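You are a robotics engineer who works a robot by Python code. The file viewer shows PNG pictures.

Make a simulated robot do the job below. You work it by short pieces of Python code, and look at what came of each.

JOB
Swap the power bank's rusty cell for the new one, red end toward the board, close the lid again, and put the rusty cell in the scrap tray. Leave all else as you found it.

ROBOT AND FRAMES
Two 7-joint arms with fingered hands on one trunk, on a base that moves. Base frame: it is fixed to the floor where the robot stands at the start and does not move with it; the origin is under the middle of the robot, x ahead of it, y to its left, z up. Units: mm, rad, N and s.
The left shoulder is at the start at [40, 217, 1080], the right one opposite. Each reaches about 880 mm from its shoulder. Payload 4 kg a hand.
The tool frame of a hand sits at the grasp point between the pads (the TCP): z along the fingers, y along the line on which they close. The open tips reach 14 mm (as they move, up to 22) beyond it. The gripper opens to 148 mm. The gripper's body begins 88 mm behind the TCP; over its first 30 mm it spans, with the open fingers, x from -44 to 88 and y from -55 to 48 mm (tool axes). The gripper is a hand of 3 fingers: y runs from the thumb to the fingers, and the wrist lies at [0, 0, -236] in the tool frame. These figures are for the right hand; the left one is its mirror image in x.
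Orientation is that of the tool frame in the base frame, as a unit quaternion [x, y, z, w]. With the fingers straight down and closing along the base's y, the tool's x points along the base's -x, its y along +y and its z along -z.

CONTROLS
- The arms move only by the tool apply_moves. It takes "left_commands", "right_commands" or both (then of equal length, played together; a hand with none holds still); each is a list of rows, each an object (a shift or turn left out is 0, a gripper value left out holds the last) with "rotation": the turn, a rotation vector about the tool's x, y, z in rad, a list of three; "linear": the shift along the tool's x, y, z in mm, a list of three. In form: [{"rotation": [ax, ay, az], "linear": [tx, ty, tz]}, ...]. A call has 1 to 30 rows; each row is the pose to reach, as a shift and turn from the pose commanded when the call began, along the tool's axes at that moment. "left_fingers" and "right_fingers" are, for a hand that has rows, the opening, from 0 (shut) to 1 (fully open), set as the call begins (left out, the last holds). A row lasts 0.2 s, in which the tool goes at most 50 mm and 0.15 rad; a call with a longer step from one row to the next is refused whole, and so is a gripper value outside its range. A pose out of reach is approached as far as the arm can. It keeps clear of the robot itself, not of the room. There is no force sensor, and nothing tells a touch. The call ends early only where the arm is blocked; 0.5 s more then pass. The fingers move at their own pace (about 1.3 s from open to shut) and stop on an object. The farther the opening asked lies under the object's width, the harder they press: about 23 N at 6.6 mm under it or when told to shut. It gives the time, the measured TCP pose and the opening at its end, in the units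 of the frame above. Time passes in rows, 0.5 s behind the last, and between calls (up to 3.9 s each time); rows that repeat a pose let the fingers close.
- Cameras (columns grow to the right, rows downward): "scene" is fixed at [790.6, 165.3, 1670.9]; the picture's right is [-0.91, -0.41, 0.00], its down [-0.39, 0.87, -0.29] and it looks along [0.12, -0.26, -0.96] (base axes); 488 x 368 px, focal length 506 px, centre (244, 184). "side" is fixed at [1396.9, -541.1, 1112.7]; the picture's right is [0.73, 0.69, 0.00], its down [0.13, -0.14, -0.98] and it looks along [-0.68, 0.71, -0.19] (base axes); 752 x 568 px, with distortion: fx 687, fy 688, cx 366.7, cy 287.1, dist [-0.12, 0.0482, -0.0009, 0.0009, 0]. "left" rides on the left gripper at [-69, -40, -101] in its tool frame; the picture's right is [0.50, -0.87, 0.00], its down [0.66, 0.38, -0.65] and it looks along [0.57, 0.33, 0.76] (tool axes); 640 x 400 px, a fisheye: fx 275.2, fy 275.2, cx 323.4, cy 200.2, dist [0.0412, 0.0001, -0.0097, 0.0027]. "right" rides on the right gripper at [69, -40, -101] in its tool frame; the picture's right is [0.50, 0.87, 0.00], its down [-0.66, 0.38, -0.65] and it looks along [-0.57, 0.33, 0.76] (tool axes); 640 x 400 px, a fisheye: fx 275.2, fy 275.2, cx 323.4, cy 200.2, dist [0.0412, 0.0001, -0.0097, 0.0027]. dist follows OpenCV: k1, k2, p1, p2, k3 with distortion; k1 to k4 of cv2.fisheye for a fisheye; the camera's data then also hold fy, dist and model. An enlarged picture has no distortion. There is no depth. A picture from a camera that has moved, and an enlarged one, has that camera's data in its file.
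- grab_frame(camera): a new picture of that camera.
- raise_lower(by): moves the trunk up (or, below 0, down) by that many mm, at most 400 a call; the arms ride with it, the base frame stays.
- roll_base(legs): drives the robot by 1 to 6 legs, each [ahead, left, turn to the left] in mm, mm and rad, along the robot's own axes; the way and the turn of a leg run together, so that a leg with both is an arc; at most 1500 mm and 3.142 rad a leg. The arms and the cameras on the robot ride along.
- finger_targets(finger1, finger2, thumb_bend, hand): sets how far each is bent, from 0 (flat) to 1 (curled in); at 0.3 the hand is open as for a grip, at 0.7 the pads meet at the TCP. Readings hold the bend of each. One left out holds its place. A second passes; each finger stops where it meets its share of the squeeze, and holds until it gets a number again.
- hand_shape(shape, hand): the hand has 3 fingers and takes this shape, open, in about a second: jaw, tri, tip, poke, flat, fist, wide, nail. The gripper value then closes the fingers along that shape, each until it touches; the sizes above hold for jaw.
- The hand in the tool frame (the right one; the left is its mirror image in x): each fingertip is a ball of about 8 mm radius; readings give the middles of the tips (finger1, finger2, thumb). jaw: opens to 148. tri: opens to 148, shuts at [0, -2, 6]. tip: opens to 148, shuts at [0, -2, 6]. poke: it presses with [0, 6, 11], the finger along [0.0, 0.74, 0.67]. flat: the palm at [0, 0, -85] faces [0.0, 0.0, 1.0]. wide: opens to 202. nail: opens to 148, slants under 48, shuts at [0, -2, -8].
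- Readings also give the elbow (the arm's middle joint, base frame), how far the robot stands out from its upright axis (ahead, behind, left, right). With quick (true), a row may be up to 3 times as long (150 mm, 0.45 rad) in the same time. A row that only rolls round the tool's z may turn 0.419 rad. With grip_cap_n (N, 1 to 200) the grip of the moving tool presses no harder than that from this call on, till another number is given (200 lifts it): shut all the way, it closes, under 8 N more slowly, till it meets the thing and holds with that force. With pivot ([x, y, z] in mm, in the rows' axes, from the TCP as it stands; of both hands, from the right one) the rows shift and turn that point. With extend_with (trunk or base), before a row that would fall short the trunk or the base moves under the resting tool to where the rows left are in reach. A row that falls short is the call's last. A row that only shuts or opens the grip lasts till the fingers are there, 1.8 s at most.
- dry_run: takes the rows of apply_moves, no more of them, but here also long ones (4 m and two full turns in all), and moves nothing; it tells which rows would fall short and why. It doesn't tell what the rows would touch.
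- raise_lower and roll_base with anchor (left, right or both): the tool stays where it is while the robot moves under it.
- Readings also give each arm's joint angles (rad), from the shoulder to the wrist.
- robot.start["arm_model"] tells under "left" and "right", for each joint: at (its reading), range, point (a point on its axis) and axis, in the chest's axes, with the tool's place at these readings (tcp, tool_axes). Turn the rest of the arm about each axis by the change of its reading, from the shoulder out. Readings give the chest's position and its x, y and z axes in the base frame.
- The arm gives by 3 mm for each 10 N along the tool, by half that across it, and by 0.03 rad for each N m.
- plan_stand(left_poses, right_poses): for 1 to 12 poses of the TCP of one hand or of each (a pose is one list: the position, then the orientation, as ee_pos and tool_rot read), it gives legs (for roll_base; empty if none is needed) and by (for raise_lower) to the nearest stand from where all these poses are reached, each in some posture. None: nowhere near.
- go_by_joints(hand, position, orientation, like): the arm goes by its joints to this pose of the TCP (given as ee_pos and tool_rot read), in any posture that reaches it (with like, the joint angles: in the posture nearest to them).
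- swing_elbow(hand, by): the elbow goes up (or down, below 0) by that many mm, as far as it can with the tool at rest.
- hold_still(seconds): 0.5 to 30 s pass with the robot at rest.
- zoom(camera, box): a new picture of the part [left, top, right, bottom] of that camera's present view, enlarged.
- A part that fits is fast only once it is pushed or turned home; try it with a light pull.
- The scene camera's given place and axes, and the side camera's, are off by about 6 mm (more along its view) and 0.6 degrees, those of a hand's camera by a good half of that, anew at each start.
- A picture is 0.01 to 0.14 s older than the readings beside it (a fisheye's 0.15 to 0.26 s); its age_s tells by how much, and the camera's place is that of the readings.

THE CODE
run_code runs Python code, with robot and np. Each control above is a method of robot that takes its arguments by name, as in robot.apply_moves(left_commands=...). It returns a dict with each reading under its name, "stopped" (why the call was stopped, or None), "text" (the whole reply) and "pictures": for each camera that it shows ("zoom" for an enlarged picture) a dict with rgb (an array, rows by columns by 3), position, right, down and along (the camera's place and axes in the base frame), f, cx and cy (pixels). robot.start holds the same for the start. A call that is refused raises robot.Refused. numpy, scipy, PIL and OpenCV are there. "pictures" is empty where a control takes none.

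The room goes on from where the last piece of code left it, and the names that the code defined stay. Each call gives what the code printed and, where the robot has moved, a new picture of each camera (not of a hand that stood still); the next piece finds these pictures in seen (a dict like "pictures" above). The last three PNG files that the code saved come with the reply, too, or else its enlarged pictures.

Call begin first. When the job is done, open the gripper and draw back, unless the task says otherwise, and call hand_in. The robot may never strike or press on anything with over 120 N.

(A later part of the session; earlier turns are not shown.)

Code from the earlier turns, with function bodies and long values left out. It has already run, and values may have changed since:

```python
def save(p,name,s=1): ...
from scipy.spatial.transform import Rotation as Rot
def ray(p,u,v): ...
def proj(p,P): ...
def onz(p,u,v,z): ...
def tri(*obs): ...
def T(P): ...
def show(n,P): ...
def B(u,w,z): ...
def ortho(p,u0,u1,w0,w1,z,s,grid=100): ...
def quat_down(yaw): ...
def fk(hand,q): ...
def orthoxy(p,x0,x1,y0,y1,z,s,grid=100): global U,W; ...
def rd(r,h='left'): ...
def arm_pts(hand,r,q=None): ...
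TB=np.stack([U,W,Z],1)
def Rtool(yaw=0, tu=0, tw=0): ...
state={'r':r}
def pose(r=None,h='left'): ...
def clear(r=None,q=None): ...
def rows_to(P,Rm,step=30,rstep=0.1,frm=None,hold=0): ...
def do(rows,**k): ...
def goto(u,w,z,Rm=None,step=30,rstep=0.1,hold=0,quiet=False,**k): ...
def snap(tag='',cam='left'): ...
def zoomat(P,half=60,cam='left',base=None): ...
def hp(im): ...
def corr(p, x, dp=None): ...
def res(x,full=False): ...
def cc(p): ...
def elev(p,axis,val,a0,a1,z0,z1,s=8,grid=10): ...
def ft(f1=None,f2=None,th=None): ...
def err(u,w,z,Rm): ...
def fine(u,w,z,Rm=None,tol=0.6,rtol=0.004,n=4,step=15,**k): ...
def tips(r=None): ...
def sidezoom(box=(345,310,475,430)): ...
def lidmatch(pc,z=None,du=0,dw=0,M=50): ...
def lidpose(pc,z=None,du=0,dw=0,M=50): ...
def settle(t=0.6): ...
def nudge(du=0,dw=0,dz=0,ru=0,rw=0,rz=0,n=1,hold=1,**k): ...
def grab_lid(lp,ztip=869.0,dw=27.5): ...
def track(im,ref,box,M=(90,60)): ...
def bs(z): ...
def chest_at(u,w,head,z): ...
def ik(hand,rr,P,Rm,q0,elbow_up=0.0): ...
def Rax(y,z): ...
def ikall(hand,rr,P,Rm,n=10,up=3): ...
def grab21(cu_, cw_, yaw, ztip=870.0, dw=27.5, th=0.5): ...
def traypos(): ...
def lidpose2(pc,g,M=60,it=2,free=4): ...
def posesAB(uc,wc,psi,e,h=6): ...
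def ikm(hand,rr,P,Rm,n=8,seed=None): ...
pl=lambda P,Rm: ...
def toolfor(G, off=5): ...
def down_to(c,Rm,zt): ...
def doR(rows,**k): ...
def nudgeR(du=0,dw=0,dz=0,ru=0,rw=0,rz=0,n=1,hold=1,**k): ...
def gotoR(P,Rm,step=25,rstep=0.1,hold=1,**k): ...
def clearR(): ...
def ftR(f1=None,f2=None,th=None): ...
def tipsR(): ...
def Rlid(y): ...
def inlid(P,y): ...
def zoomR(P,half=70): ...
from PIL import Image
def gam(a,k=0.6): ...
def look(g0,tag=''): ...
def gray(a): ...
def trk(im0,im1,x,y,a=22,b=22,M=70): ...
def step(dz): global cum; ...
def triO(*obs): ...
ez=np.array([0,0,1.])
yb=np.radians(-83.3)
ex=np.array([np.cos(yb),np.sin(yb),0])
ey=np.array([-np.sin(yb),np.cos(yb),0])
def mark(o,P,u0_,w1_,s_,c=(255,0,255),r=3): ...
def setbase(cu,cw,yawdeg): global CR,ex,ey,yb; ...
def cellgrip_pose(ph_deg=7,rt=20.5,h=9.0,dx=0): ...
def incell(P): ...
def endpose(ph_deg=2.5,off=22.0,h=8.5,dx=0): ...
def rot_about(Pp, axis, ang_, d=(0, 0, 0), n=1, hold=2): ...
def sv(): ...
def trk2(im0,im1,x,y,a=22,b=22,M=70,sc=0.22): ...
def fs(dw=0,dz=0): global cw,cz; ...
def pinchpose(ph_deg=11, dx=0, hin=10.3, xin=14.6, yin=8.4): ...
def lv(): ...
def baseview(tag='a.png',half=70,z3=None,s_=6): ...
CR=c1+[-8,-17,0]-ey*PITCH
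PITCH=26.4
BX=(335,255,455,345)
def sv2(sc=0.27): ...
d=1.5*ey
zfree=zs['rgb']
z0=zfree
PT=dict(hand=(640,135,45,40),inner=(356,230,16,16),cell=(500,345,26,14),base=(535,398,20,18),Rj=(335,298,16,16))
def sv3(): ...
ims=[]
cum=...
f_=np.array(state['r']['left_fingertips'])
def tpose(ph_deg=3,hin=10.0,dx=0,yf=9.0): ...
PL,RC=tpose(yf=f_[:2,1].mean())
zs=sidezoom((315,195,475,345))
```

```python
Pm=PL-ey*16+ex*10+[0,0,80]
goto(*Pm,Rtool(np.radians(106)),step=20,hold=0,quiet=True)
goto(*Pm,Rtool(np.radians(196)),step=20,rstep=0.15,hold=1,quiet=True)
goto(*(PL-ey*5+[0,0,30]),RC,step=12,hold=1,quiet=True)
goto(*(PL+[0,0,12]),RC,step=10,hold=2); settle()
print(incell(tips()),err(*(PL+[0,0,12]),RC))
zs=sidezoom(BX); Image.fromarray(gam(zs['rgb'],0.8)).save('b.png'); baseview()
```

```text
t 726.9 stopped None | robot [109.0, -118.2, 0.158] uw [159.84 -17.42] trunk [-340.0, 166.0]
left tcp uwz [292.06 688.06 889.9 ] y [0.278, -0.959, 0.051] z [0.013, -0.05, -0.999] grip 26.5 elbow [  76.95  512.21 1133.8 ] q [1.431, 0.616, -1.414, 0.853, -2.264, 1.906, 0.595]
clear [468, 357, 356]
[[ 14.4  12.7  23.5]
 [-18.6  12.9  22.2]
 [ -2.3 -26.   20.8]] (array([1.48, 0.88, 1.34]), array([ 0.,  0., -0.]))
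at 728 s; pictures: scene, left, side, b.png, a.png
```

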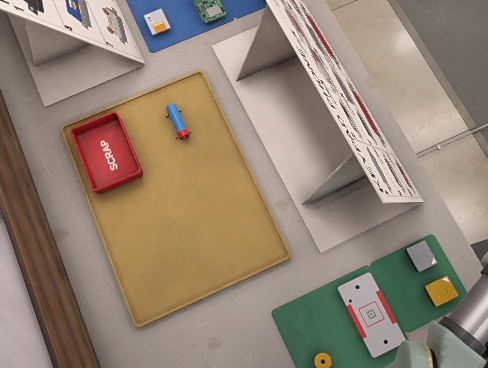

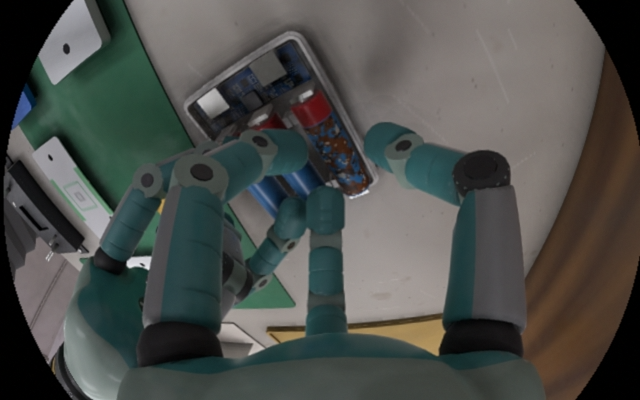

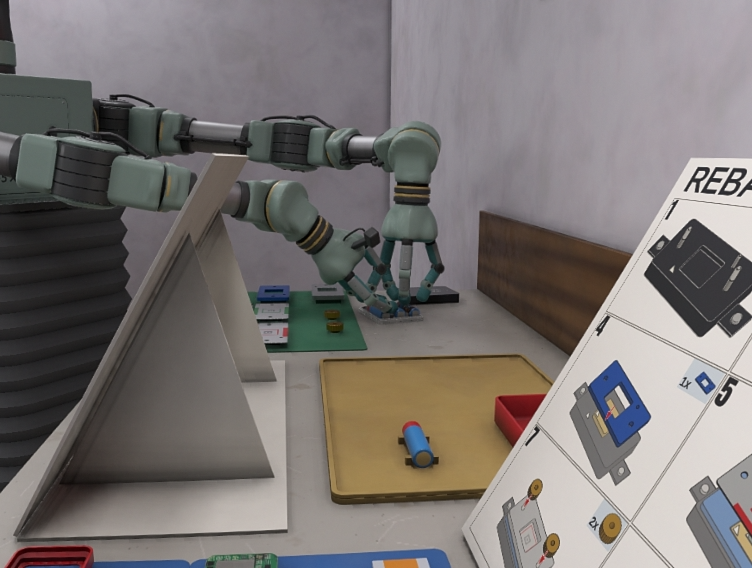

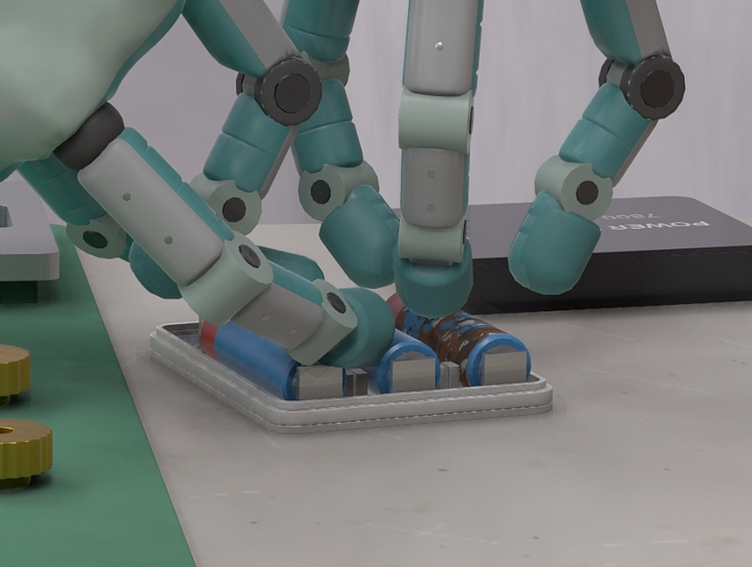

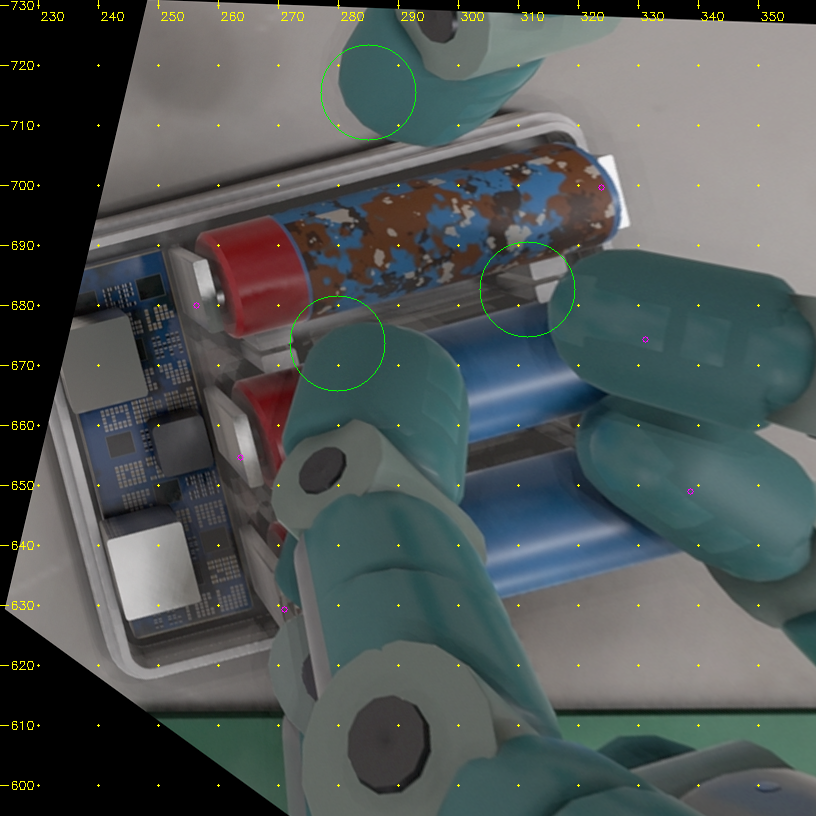

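```python
setbase(291,691,-165.7)
d=-0.5*ey+1.5*ex
nudge(d[0],d[1],-7,rz=-0.03,n=2,hold=2); settle(); print(incell(tips()))
zs=sidezoom(BX); z0=zs['rgb']
BXH=(345,200,445,275); h0=sidezoom(BXH)['rgb']; Image.fromarray(gam(h0,0.8)).save('a.png')
PT=dict(thj=(587,218,16,16),fj=(320,215,16,16),cell=(500,345,26,14),base=(535,398,20,18),Rj=(335,298,16,16))
ims=[]
def sv3(crop=(170,440,280,680)):
    zs=sidezoom(BX); h=sidezoom(BXH)['rgb']
    print('  hand',trk2(h0,h,500,290,90,45,sc=0.22,M=70),{k:trk2(z0,zs['rgb'],*v,sc=0.27,M=50)[:2] for k,v in PT.items()}); print('  ',state['r']['left_fingertips'],incell(tips()).tolist())
    ims.append(gam(zs['rgb'],0.8)[crop[0]:crop[1],crop[2]:crop[3]])
cum=0
for dz in (-5,-3,-3):
    nudge(dz=dz,n=1,hold=2); cum+=dz; print(cum); sv3()
ft(None,None,0.645); settle(0.5); sv3()
Image.fromarray(np.vstack([np.hstack(ims[:2]),np.hstack(ims[2:4])])).save('b.png')
```

```text
[[ 16.4  12.7  16.9]
 [-16.6  12.8  15.6]
 [ -0.1 -26.1  14.3]]
-5
  hand (-2.06, -3.95, 1.0) {'thj': (-2.25, -4.0), 'fj': (-1.65, -4.01), 'cell': (0.02, -0.01), 'base': (0.06, -0.01), 'Rj': (-0.05, -0.07)}
   [[-16.3, 8.5, 5.7], [16.0, 8.9, 5.6], [0.6, -28.7, 6.5]] [[16.2, 12.6, 12.2], [-16.1, 13.0, 12.3], [-0.7, -24.5, 9.3]]
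-8
  hand (-1.52, -3.12, 1.0) {'thj': (-1.77, -3.16), 'fj': (-1.15, -3.75), 'cell': (-0.02, -0.05), 'base': (0.11, -0.03), 'Rj': (-0.19, 0.05)}
   [[-15.8, 10.4, 6.9], [17.5, 10.5, 7.4], [0.6, -28.7, 6.5]] [[20.1, 15.2, 12.0], [-13.2, 15.3, 11.5], [3.7, -23.9, 10.3]]
-11
  hand (-2.08, -3.05, 1.0) {'thj': (-2.31, -3.41), 'fj': (-0.61, -4.22), 'cell': (-0.03, -0.05), 'base': (0.1, -0.03), 'Rj': (-2.47, 1.34)}
   [[-15.4, 9.3, 8.2], [16.4, 8.8, 6.8], [0.6, -28.7, 6.5]] [[16.5, 14.7, 10.4], [-15.3, 14.1, 11.8], [0.5, -23.3, 10.0]]
[0.65, 0.63, 0.64] [[-14.5, 10.5, 6.6], [17.2, 9.9, 5.8], [-0.4, -19.0, 5.5]] 17.2 None
  hand (-1.26, -5.49, 1.0) {'thj': (-8.21, -6.72), 'fj': (-3.07, -4.84), 'cell': (0.64, -0.39), 'base': (0.69, -0.23), 'Rj': (0.77, -0.21)}
   [[-18.6, 10.4, 3.6], [15.9, 9.6, 4.8], [-0.4, -19.0, 5.5]] [[18.6, 13.6, 13.1], [-15.9, 12.9, 12.1], [0.4, -15.6, 9.8]]
at 735 s; pictures: scene, right, left, side, a.png, b.png
```

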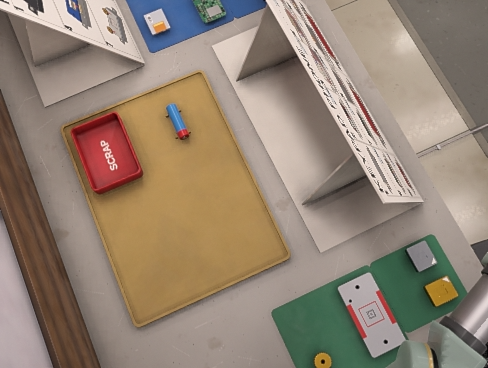

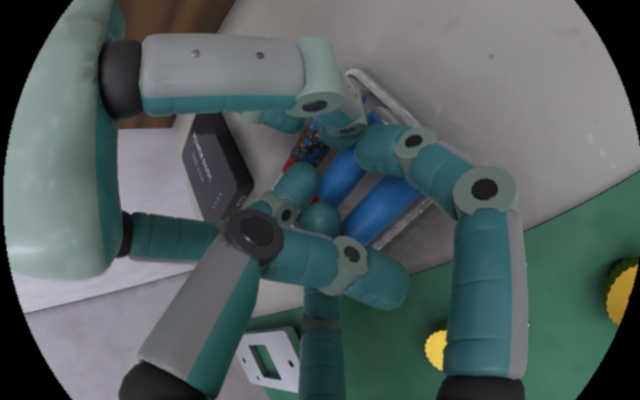

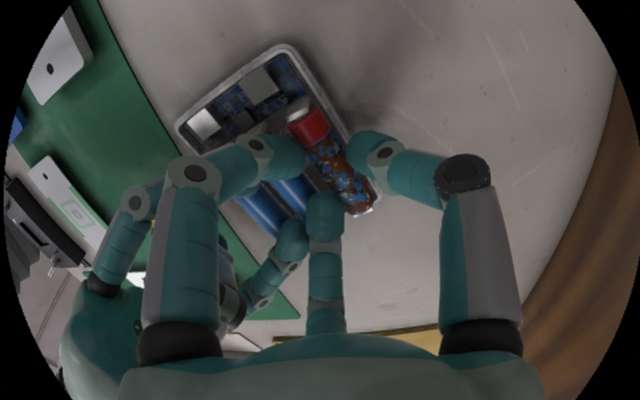

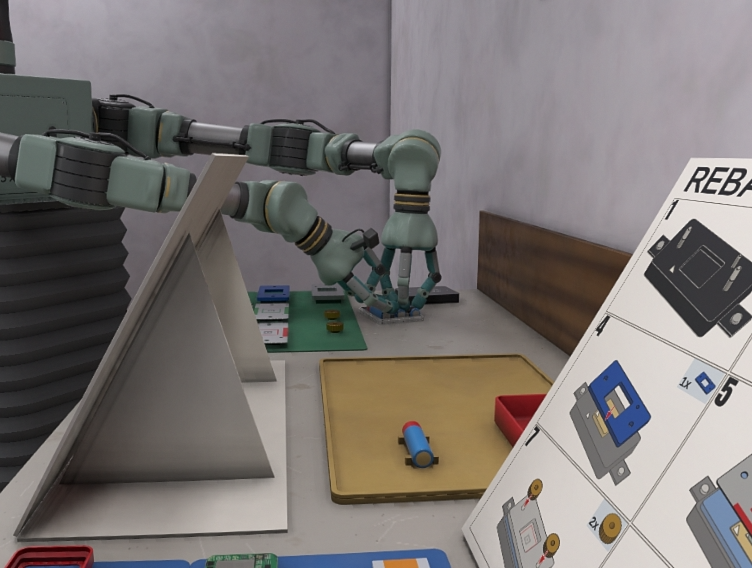

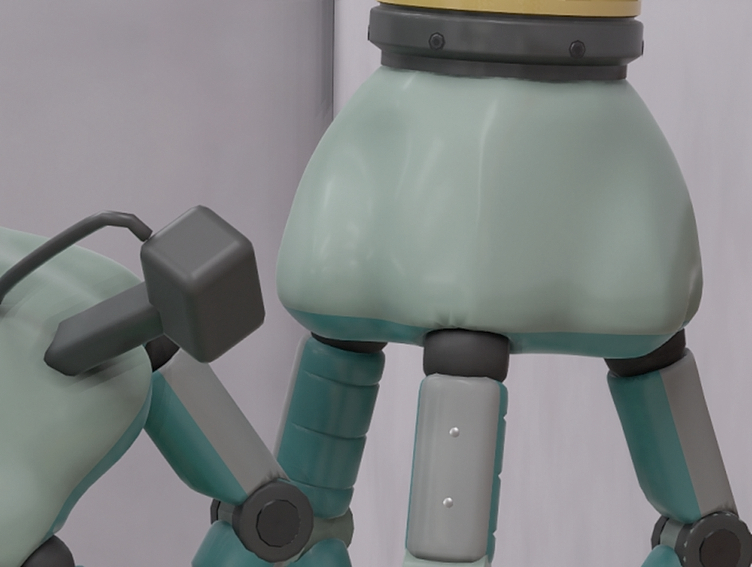

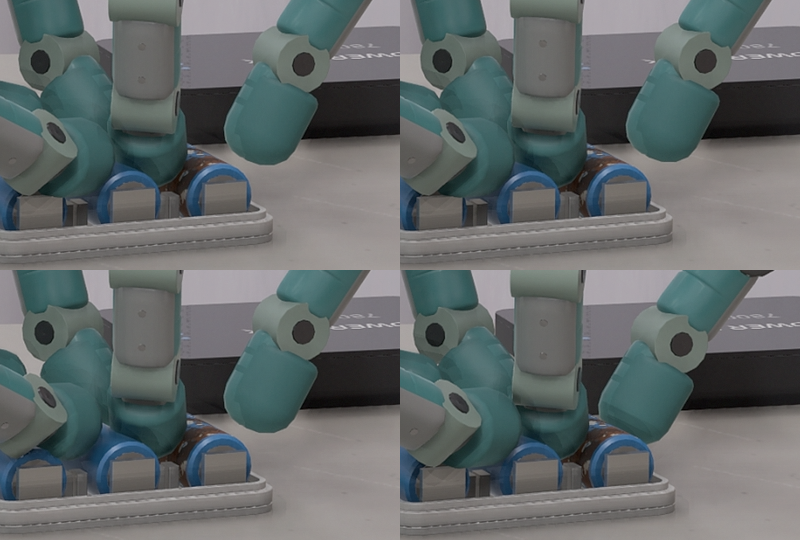

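```python
ft(None,None,0.61); nudge(dz=24,n=4,hold=1)
ft(0.655,0.40,0.622); settle(0.5); f_=np.array(state['r']['left_fingertips']); print(f_)
def tfpose(lean_deg=0,hin=10.0,dx=0,f1=None):
    R0=TB.T@Rtool(yb+np.radians(390))   # yb=-165.7 -> 224.3
    Rr=Rot.from_rotvec(ex*np.radians(lean_deg)).as_matrix()@R0
    return CR+ey*PITCH/2+ez*hin+ex*dx-Rr@f1, TB@Rr
f1=np.array([-np.hypot(*f_[0,:2])*0.866,np.hypot(*f_[0,:2])*0.5,6])
PL,RC=tfpose(f1=f1)
print(incell(f_@(TB.T@RC).T+PL))
goto(*(PL+[0,0,16]),RC,step=10,rstep=0.1,hold=2); settle()
print(incell(tips()),incell(tipsR()))
zs=sidezoom(BX); Image.fromarray(gam(zs['rgb'],0.8)).save('b.png'); baseview()
```

```text
[0.64, 0.66, 0.61] [[-17.9, 8.1, 6.1], [12.4, 7.1, 5.7], [0.3, -24.2, 5.9]] 22.2 None
[0.65, 0.41, 0.62] [[-14.6, 9.2, 5.7], [53.7, 30.4, 7.0], [0.2, -22.9, 6.0]] 20.1 None
[[-14.6   9.2   5.7]
 [ 55.   31.7   6.2]
 [  0.2 -22.9   6. ]]
[[ -0.6  13.5  10.3]
 [-72.1  -1.8   9.8]
 [  2.6 -21.7  10. ]]
t 742.8 stopped None | robot [109.1, -118.2, 0.158] uw [159.92 -17.35] trunk [-340.0, 166.0]
left tcp uwz [300.68 694.91 891.2 ] y [0.699, -0.716, -0.0] z [-0.004, -0.004, -1.0] grip 20.1 elbow [  91.24  509.82 1131.2 ] q [1.426, 0.586, -1.379, 0.831, -2.344, 1.916, 1.087]
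clear [457, 346, 346]
[[ -2.3  13.9  24.6]
 [-73.8  -1.4  23.7]
 [  1.  -21.3  24.2]] [[-20.5  43.6  13.9]
 [ 23.4  43.1  13.5]
 [ -3.9  87.5  29.8]]
at 743 s; pictures: scene, right, left, side, b.png, a.png
```

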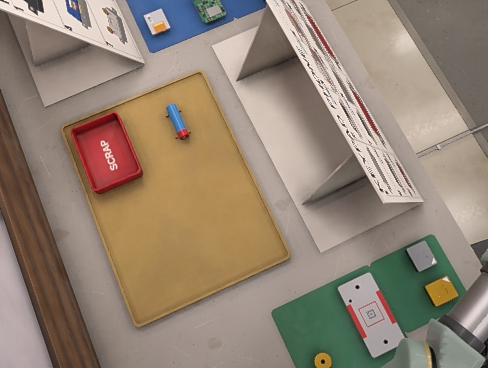

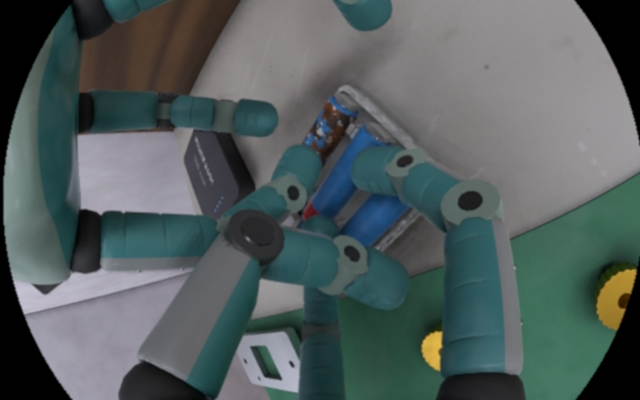

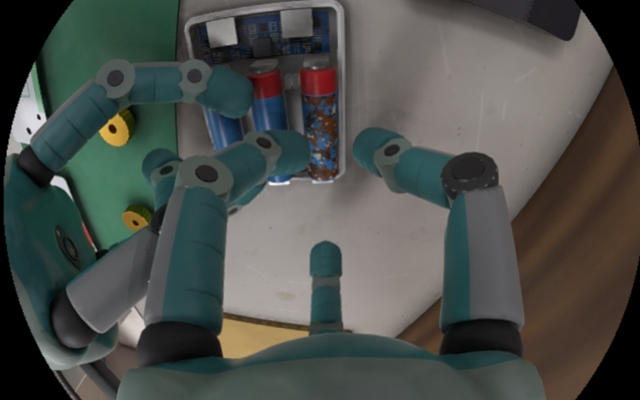

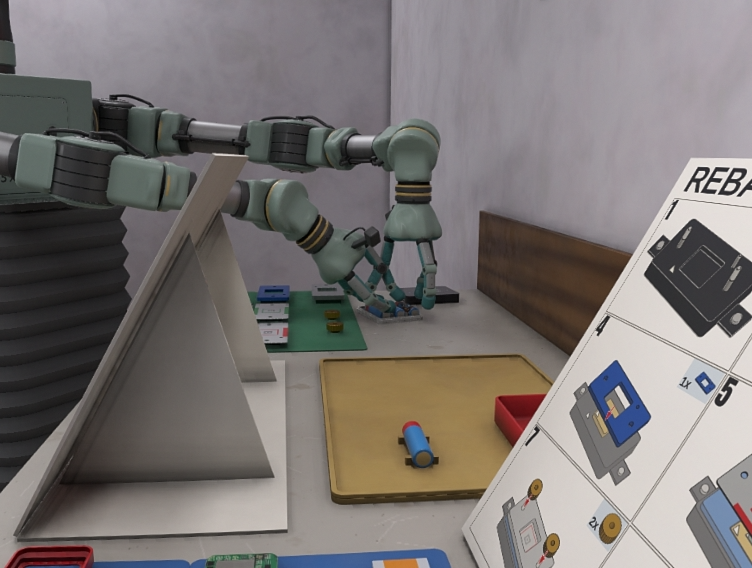

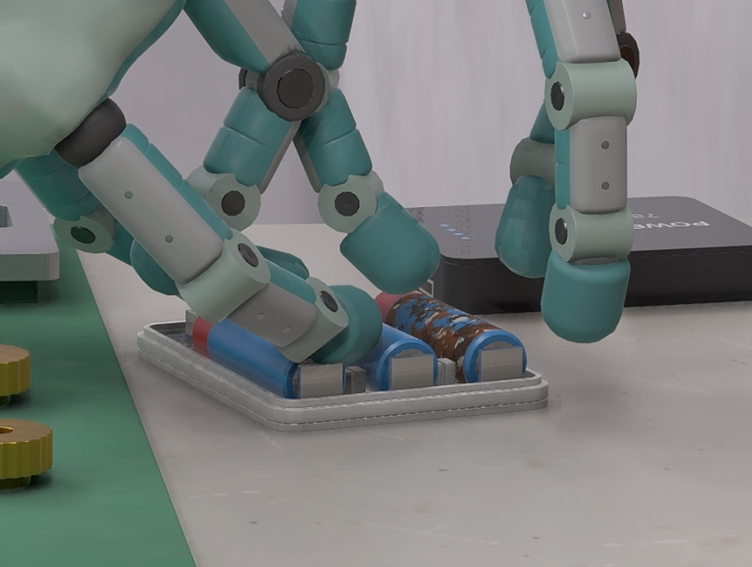

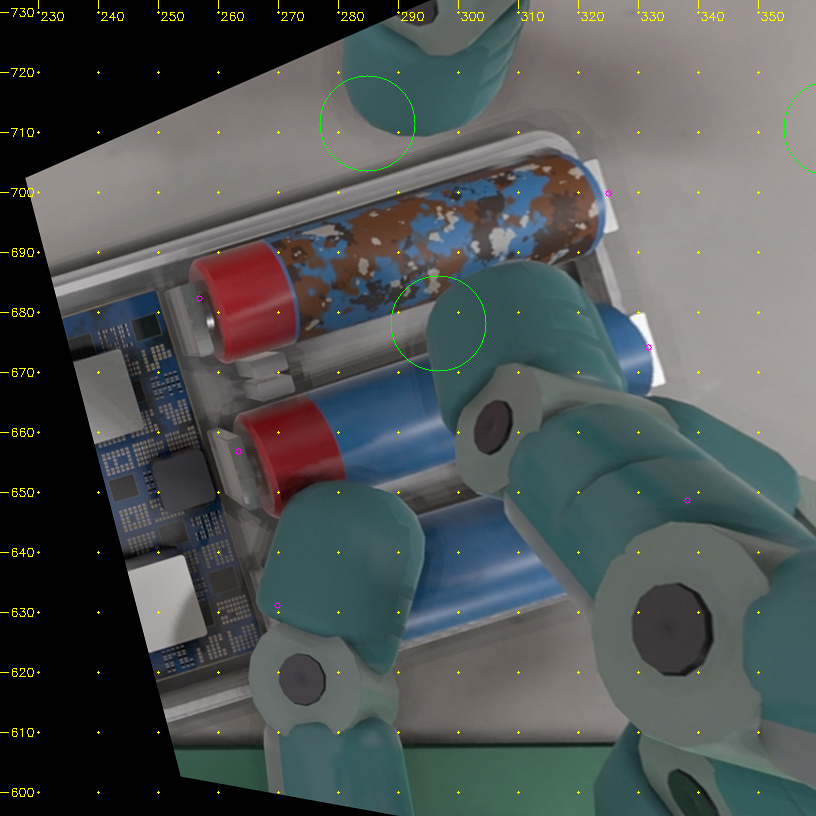

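```python
setbase(290.1,689,-163)
d=1.1*ey+1.5*ex
nudge(d[0],d[1],-9,rz=0.045,n=2,hold=2); settle(); print(incell(tips()))
zs=sidezoom(BX); z0=zs['rgb']; h0=sidezoom(BXH)['rgb']
PT=dict(free=(600,120,40,50),fj=(347,236,16,16),cell=(497,345,26,14),base=(532,396,20,18),Rj=(327,298,16,16))
ims=[]; cum=0
for dz in (-5,-2.5,-2.5,-2):
    nudge(dz=dz,n=1,hold=2); cum+=dz; print(cum); sv3()
Image.fromarray(np.vstack([np.hstack(ims[:2]),np.hstack(ims[2:4])])).save('b.png'); Image.fromarray(lv()).save('a.png')
```

```text
[[  0.5  13.1  16.9]
 [-71.1  -2.   15.9]
 [  3.6 -22.1  16.6]]
-5
  hand (-0.39, -4.78, 1.0) {'free': (-0.41, -4.9), 'fj': (-0.18, -4.6), 'cell': (-0.02, -0.0), 'base': (-0.01, -0.01), 'Rj': (0.02, -0.03)}
   [[-14.6, 9.2, 5.7], [55.0, 31.7, 6.2], [0.2, -22.9, 6.0]] [[-0.5, 14.0, 13.4], [-72.1, -1.1, 12.4], [2.6, -21.2, 13.1]]
-7.5
  hand (0.17, -4.81, 1.0) {'free': (0.03, -4.96), 'fj': (1.86, -5.14), 'cell': (-0.06, -0.01), 'base': (0.01, -0.01), 'Rj': (-0.08, -0.07)}
   [[-14.3, 8.1, 7.2], [55.0, 31.7, 6.2], [0.2, -22.9, 6.0]] [[-0.5, 12.6, 11.8], [-72.3, -1.4, 12.2], [2.4, -21.5, 12.9]]
-10.0
  hand (-2.02, -5.65, 1.0) {'free': (-2.55, -6.01), 'fj': (1.15, -5.78), 'cell': (-0.06, -0.04), 'base': (-0.1, -0.03), 'Rj': (-0.19, 0.1)}
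   [[-12.0, 7.4, 7.2], [55.0, 31.7, 6.2], [0.2, -22.9, 6.0]] [[-1.5, 12.7, 9.2], [-71.7, 0.3, 9.8], [3.0, -19.7, 10.2]]
-12.0
  hand (-1.91, -6.34, 1.0) {'free': (-2.42, -6.58), 'fj': (0.81, -6.09), 'cell': (-0.08, -0.03), 'base': (-11.04, -1.11), 'Rj': (-0.29, 0.02)}
   [[-11.5, 5.8, 6.6], [55.0, 31.7, 6.2], [0.2, -22.9, 6.0]] [[-1.4, 11.2, 9.3], [-72.0, 0.4, 9.3], [2.7, -19.5, 9.7]]
at 749 s; pictures: scene, left, side, b.png, a.png
```

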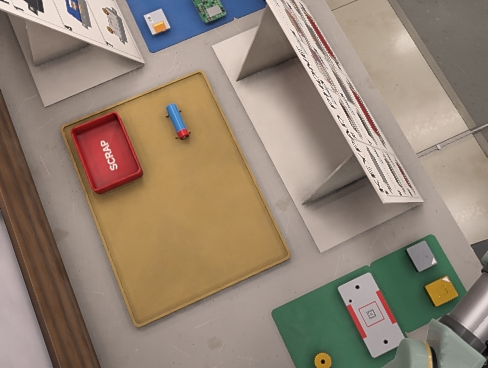

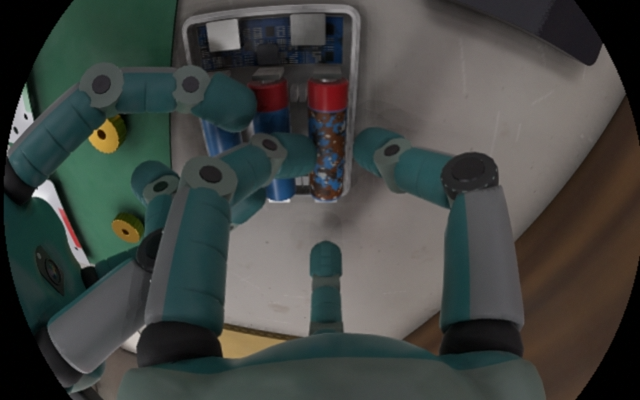

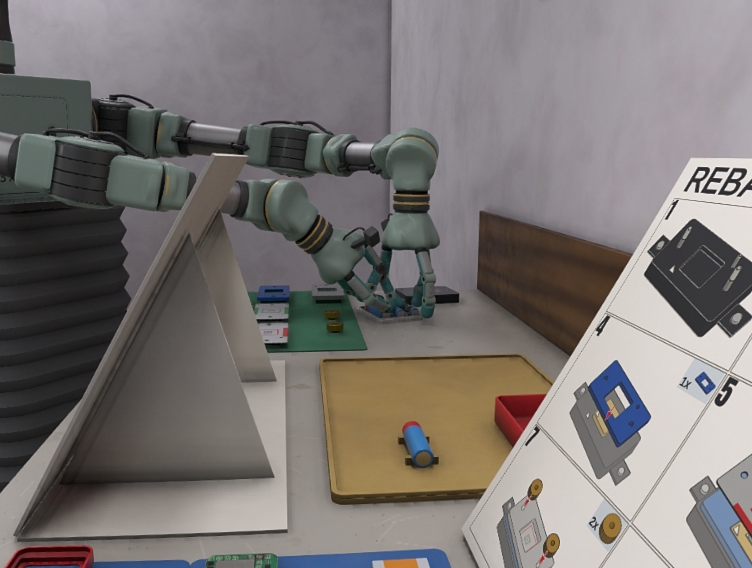

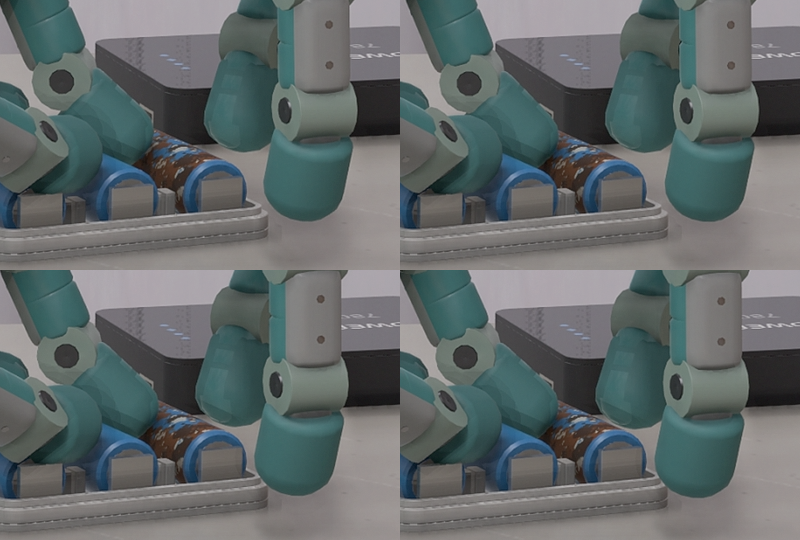

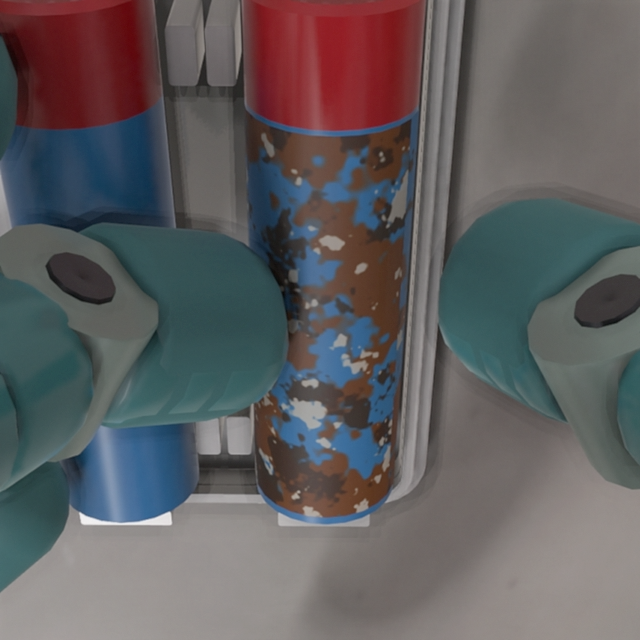

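```python
print(robot.dry_run(left_commands=[dict(linear=[0,0,0],rotation=(pose()[1].T@TB@(ex*np.radians(10))).tolist())])['text'][:100])
TI=tips()[0]
test=Rot.from_rotvec(ex*0.1).apply(-ey*30); print('thumb dz for +0.1 about ex',test[2])
sgn=-np.sign(test[2])
rot_about(TI,ex*sgn,np.radians(10),d=(0,0,2.5),n=3); cum+=2.5; settle(); ims=[]; sv3()
ft(None,None,0.655); settle(0.5); sv3()
Image.fromarray(np.hstack(ims[:2])).resize((1400,472)).save('b.png'); Image.fromarray(lv()).save('a.png')
```

```text
every row is in reach
left fingertips at the last pose, as now bent (base frame): [[668.0, 319.0, 86
thumb dz for +0.1 about ex -2.9950024994048454
  hand (15.4, -8.36, 0.92) {'free': (7.98, -8.53), 'fj': (0.57, -2.38), 'cell': (-0.46, -0.08), 'base': (-0.57, -0.02), 'Rj': (-0.38, -0.01)}
   [[-16.8, 9.1, 5.5], [55.0, 31.7, 6.2], [0.2, -22.9, 6.0]] [[2.1, 13.5, 10.1], [-71.4, -2.4, 6.4], [3.3, -22.0, 3.2]]
[0.66, 0.4, 0.65] [[-14.2, 8.9, 4.5], [55.0, 31.7, 6.2], [0.6, -17.1, 6.0]] 13.6 None
  hand (14.79, -8.37, 0.91) {'free': (7.1, -8.37), 'fj': (3.91, -3.62), 'cell': (-0.44, -0.09), 'base': (-11.93, -1.09), 'Rj': (-0.39, -0.07)}
   [[-13.4, 6.1, 6.1], [55.0, 31.7, 6.2], [0.6, -17.1, 6.0]] [[0.1, 11.3, 8.8], [-71.9, -0.5, 6.4], [-0.4, -15.4, 4.2]]
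at 754 s; pictures: scene, left, side, b.png, a.png
```

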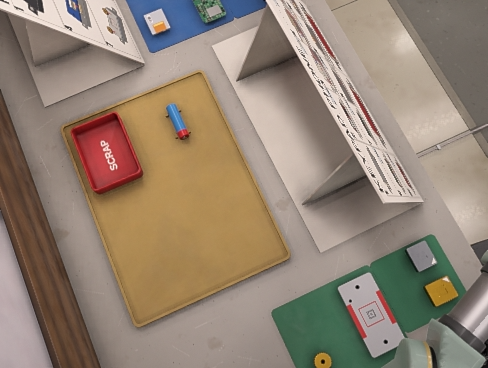

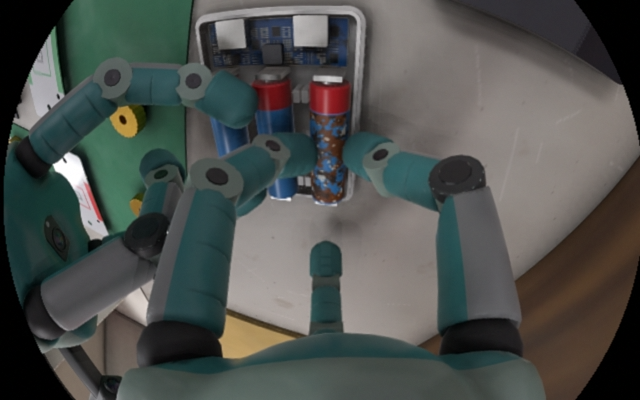

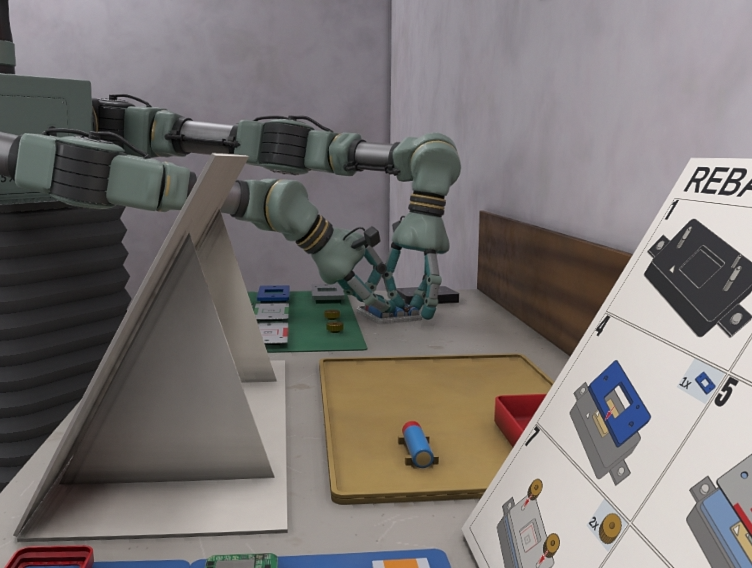

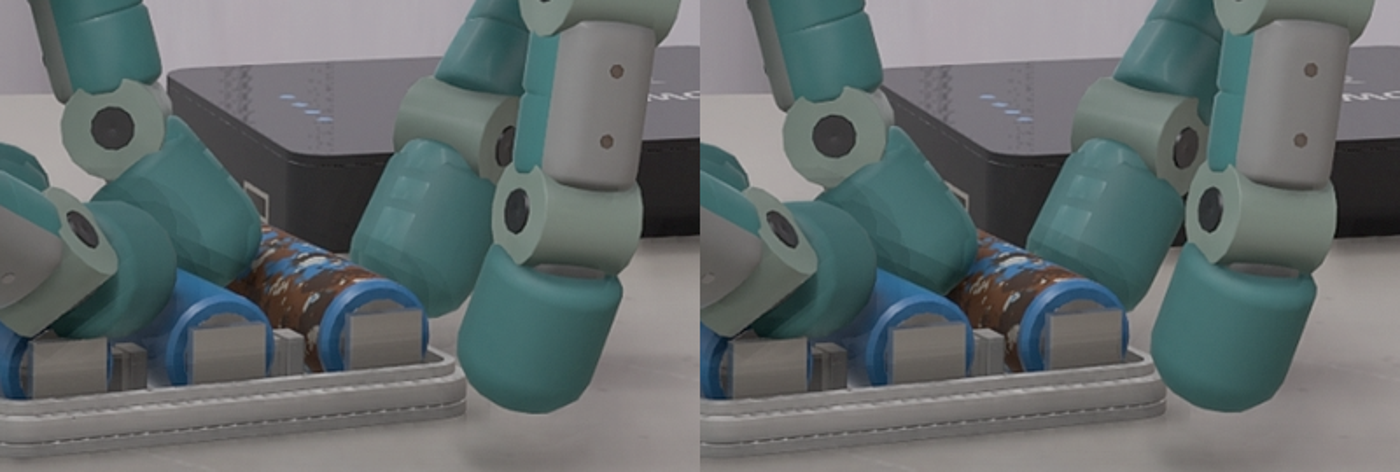

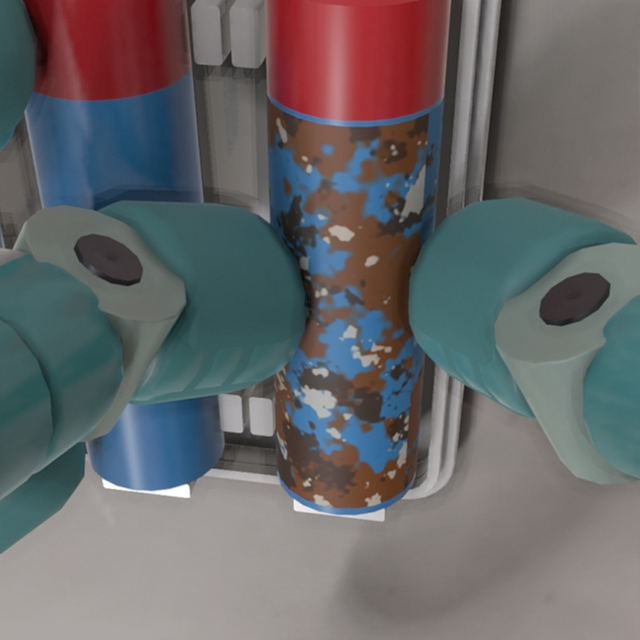

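```python
zs=sidezoom(BX); z0=zs['rgb']; h0=sidezoom(BXH)['rgb']
PT=dict(free=(650,290,40,50),fj=(351,243,16,16),cell=(497,345,26,14),base=(480,405,30,14),Rj=(327,298,16,16))
ims=[]; cum=0
ft(0.72,None,0.75); settle(0.8); sv3()
for dz in (2,2,1.5):
    nudge(dz=dz,n=1,hold=1); cum+=dz; print(cum); sv3()
Image.fromarray(np.vstack([np.hstack(ims[:2]),np.hstack(ims[2:4])])).save('b.png'); Image.fromarray(lv()).save('a.png')
```

```text
[0.64, 0.4, 0.7] [[-12.9, 11.4, 8.9], [55.0, 31.7, 6.2], [-0.7, -6.7, 6.0]] 8.3 None
  hand (1.12, 0.56, 1.0) {'free': (1.62, 0.24), 'fj': (0.02, 0.34), 'cell': (-2.25, -0.75), 'base': (7.24, -0.01), 'Rj': (0.49, -0.28)}
   [[-12.9, 11.4, 8.9], [55.0, 31.7, 6.2], [-0.7, -6.7, 6.0]] [[-1.8, 13.9, 8.4], [-70.7, -2.6, 8.1], [-3.3, -8.1, 7.6]]
2
  hand (0.92, 1.16, 1.0) {'free': (1.29, 0.22), 'fj': (0.14, 0.89), 'cell': (-2.4, -0.79), 'base': (6.64, -0.0), 'Rj': (0.84, -0.2)}
   [[-12.9, 11.4, 8.9], [55.0, 31.7, 6.2], [-0.7, -6.7, 6.0]] [[-1.6, 14.1, 8.9], [-70.5, -2.4, 8.7], [-3.1, -7.8, 8.1]]
4
  hand (0.45, 2.52, 0.99) {'free': (0.82, 0.1), 'fj': (0.37, 2.17), 'cell': (-2.6, -0.88), 'base': (6.49, -0.01), 'Rj': (0.52, -0.12)}
   [[-11.9, 11.2, 7.9], [55.0, 31.7, 6.2], [-0.7, -6.7, 6.0]] [[-1.8, 12.8, 11.9], [-70.0, -2.7, 10.6], [-2.6, -8.3, 10.2]]
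5.5
  hand (0.62, 2.88, 1.0) {'free': (0.89, 0.1), 'fj': (0.52, 2.49), 'cell': (-2.53, -0.84), 'base': (7.23, -0.01), 'Rj': (0.31, -0.19)}
   [[-11.9, 11.2, 7.9], [55.0, 31.7, 6.2], [-0.7, -6.7, 6.0]] [[-2.0, 12.8, 12.3], [-70.2, -2.7, 11.1], [-2.8, -8.3, 10.6]]
at 759 s; pictures: scene, left, side, b.png, a.png
```

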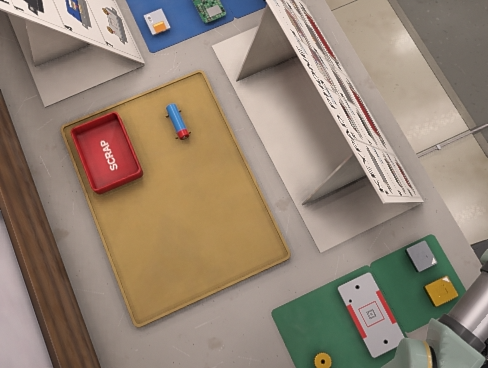

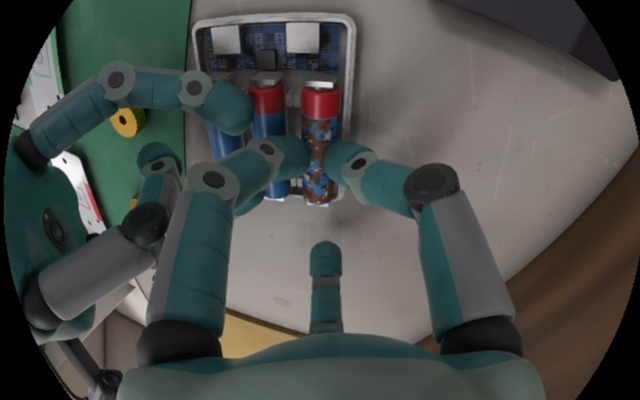

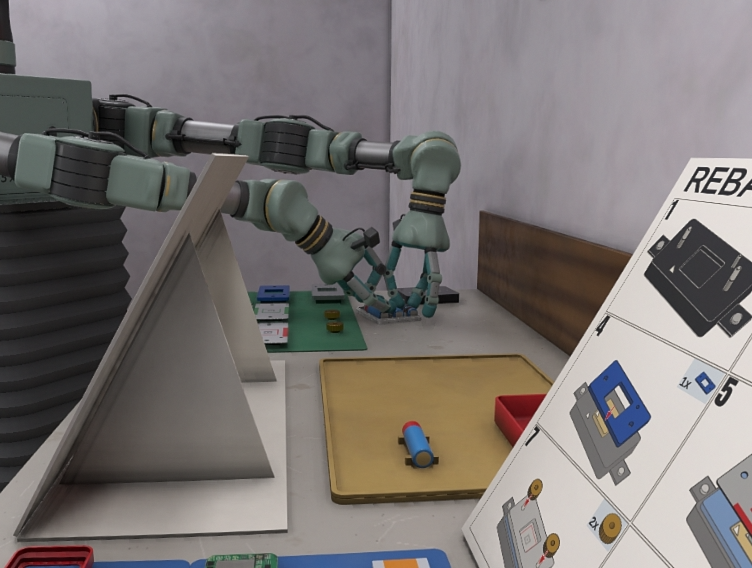

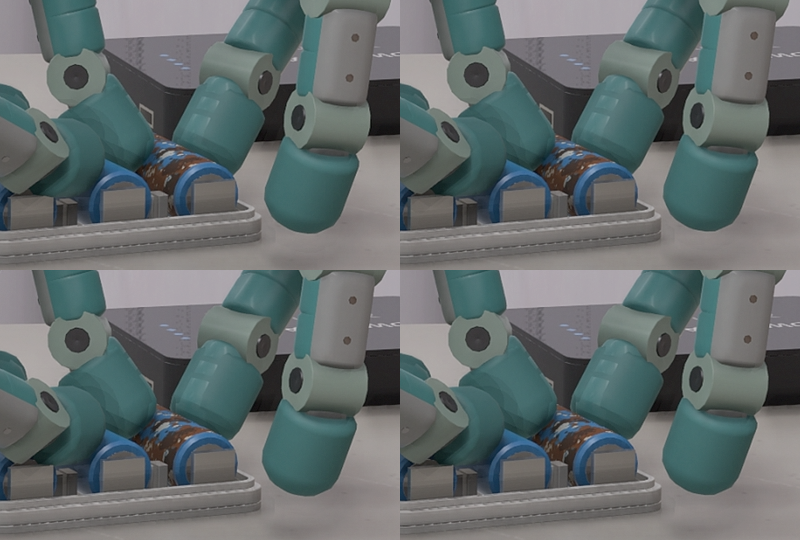

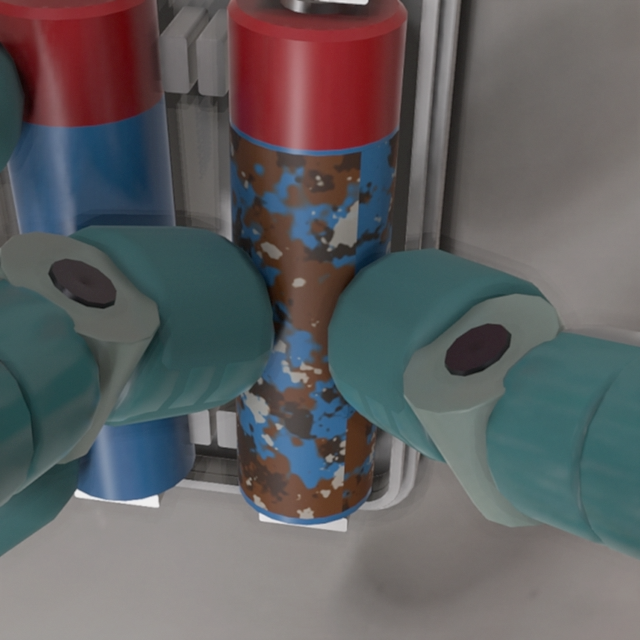

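```python
ims=[]
for dz in (1.5,1.5,1.5,1.5):
    nudge(dz=dz,n=1,hold=1); cum+=dz; print(cum); sv3()
Image.fromarray(np.vstack([np.hstack(ims[:2]),np.hstack(ims[2:4])])).save('b.png'); Image.fromarray(lv()).save('a.png')
```

```text
7.0
  hand (0.27, 4.14, 1.0) {'free': (0.74, 0.08), 'fj': (0.88, 3.52), 'cell': (8.13, 8.9), 'base': (-4.96, -1.32), 'Rj': (-0.17, 0.01)}
   [[-11.3, 10.0, 7.9], [55.0, 31.7, 6.2], [-0.7, -6.7, 6.0]] [[-3.6, 13.2, 11.5], [-71.9, -1.1, 10.7], [-4.5, -6.6, 10.1]]
8.5
  hand (0.18, 6.66, 1.0) {'free': (-0.25, 0.01), 'fj': (2.97, 5.9), 'cell': (-0.79, 9.32), 'base': (-0.21, -1.33), 'Rj': (0.76, -0.33)}
   [[-9.9, 6.5, 6.3], [55.0, 31.7, 6.2], [0.1, 1.2, 2.6]] [[-1.9, 9.5, 16.0], [-70.7, -0.8, 14.1], [-7.9, -0.6, 17.9]]
10.0
  hand (1.3, 7.77, 1.0) {'free': (0.49, 0.05), 'fj': (4.03, 6.97), 'cell': (0.64, 9.32), 'base': (-4.26, -1.34), 'Rj': (1.9, -0.47)}
   [[-10.0, 7.7, 7.0], [55.0, 31.7, 6.2], [0.3, 1.0, 3.1]] [[-4.1, 9.5, 15.7], [-72.4, -2.1, 14.3], [-9.7, -2.0, 17.6]]
11.5
  hand (1.76, 9.59, 1.0) {'free': (0.15, -0.06), 'fj': (4.56, 8.66), 'cell': (-1.92, -1.59), 'base': (-4.21, -1.34), 'Rj': (1.88, -0.49)}
   [[-10.0, 7.7, 7.0], [55.0, 31.7, 6.2], [0.3, 1.0, 3.1]] [[-3.9, 8.9, 18.9], [-72.2, -2.7, 17.7], [-9.4, -2.5, 20.9]]
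at 764 s; pictures: scene, right, left, side, b.png, a.png
```

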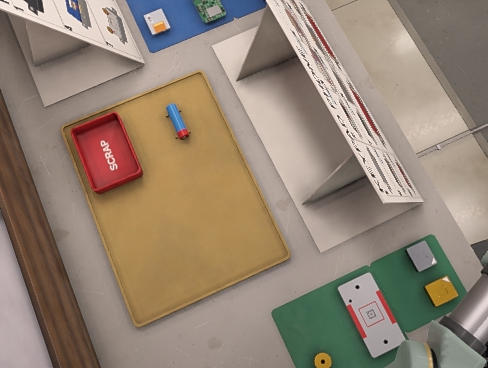

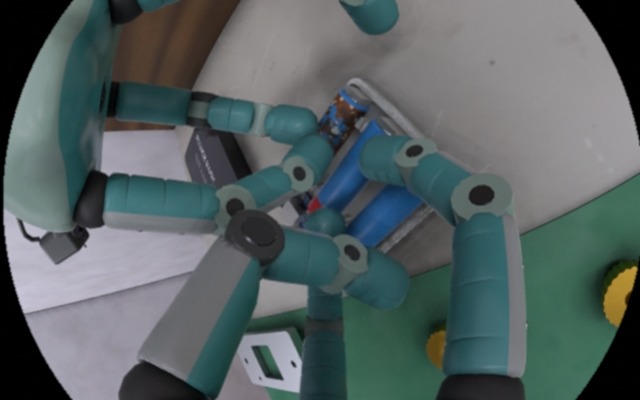

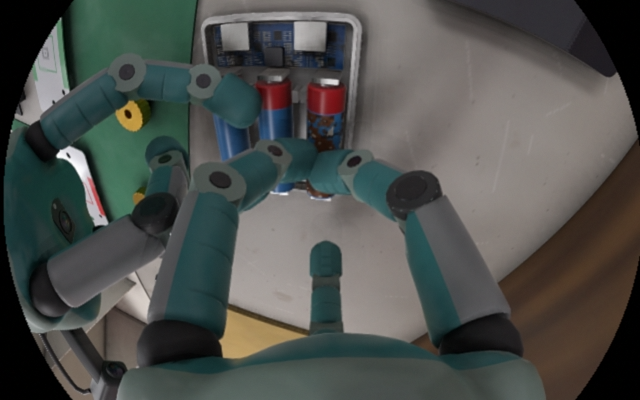

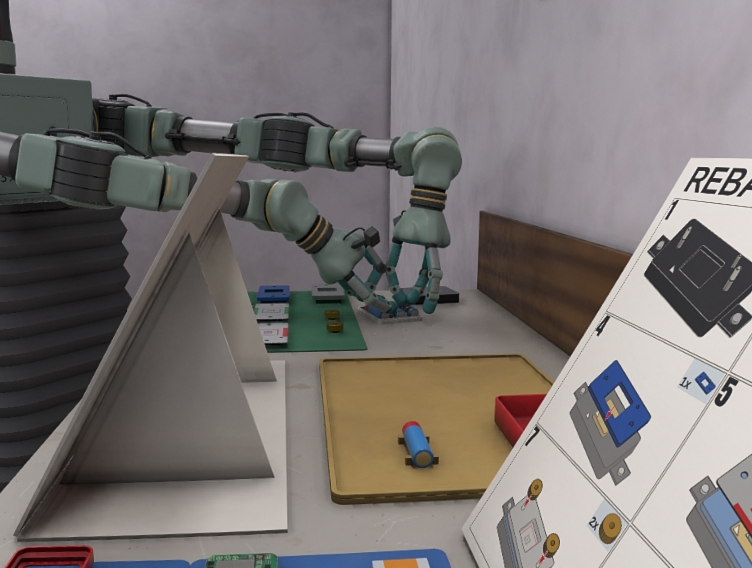

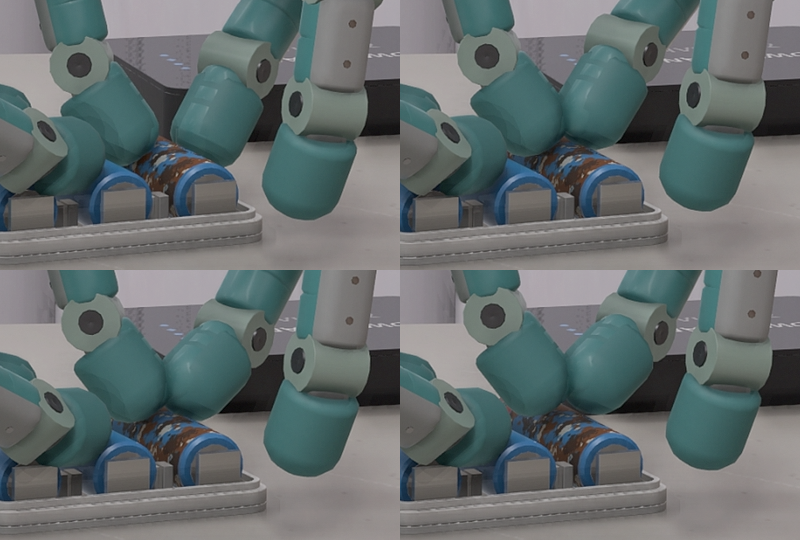

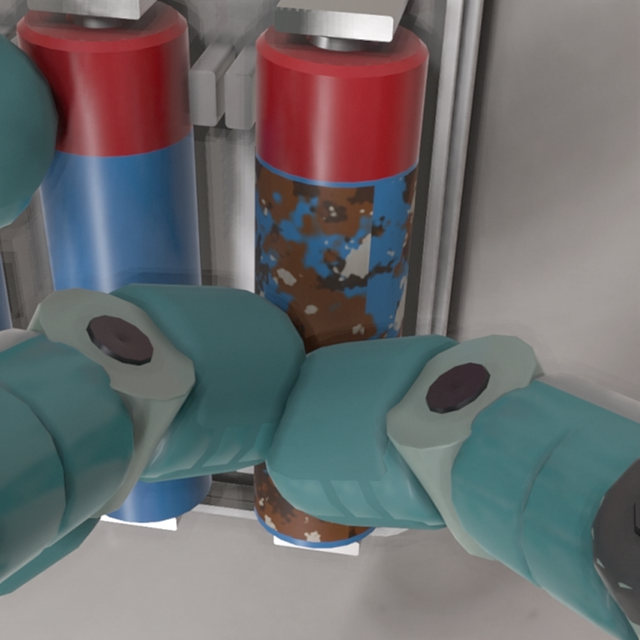

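```python
ft(0.64,0.6,0.62); nudge(dz=20,n=3,hold=0)
Pm=CR-ey*16+ex*14+[0,0,95]
goto(*Pm,Rtool(np.radians(227)),step=20,rstep=0.12,hold=0,quiet=True)
ft(0.69,0.69,0.60)
goto(*Pm,Rtool(np.radians(120)),step=20,rstep=0.15,hold=0,quiet=True)
goto(*Pm,Rtool(np.radians(17)),step=20,rstep=0.15,hold=2); settle()
f_=np.array(state['r']['left_fingertips']); print(f_)
baseview(); print(incell(tipsR()))
zs=sidezoom((315,165,475,345)); Image.fromarray(gam(zs['rgb'],0.8)).save('b.png')
```

```text
[0.64, 0.57, 0.63] [[-16.2, 9.9, 6.5], [26.4, 15.2, 5.6], [0.6, -20.6, 6.4]] 19.2 None
[0.69, 0.69, 0.6] [[-9.1, 4.4, 6.0], [9.3, 5.2, 6.2], [-0.4, -25.6, 5.6]] 18.0 None
t 775.0 stopped None | robot [109.1, -118.2, 0.158] uw [159.92 -17.35] trunk [-331.0, 175.0]
left tcp uwz [272.39 701.02 956.  ] y [-0.294, 0.956, -0.003] z [0.005, -0.002, -1.0] grip 17.9 elbow [  57.46  518.43 1200.9 ] q [1.728, 0.663, -1.85, 0.916, -1.916, 1.81, -2.487]
clear [493, 378, 370]
[[ -9.1   4.4   6. ]
 [  9.3   5.2   6.2]
 [ -0.4 -25.6   5.6]]
[[-21.5  40.6  13.2]
 [ 16.7  39.6  13.7]
 [  0.2  84.8  30.6]]
at 776 s; pictures: scene, left, side, a.png, b.png
```

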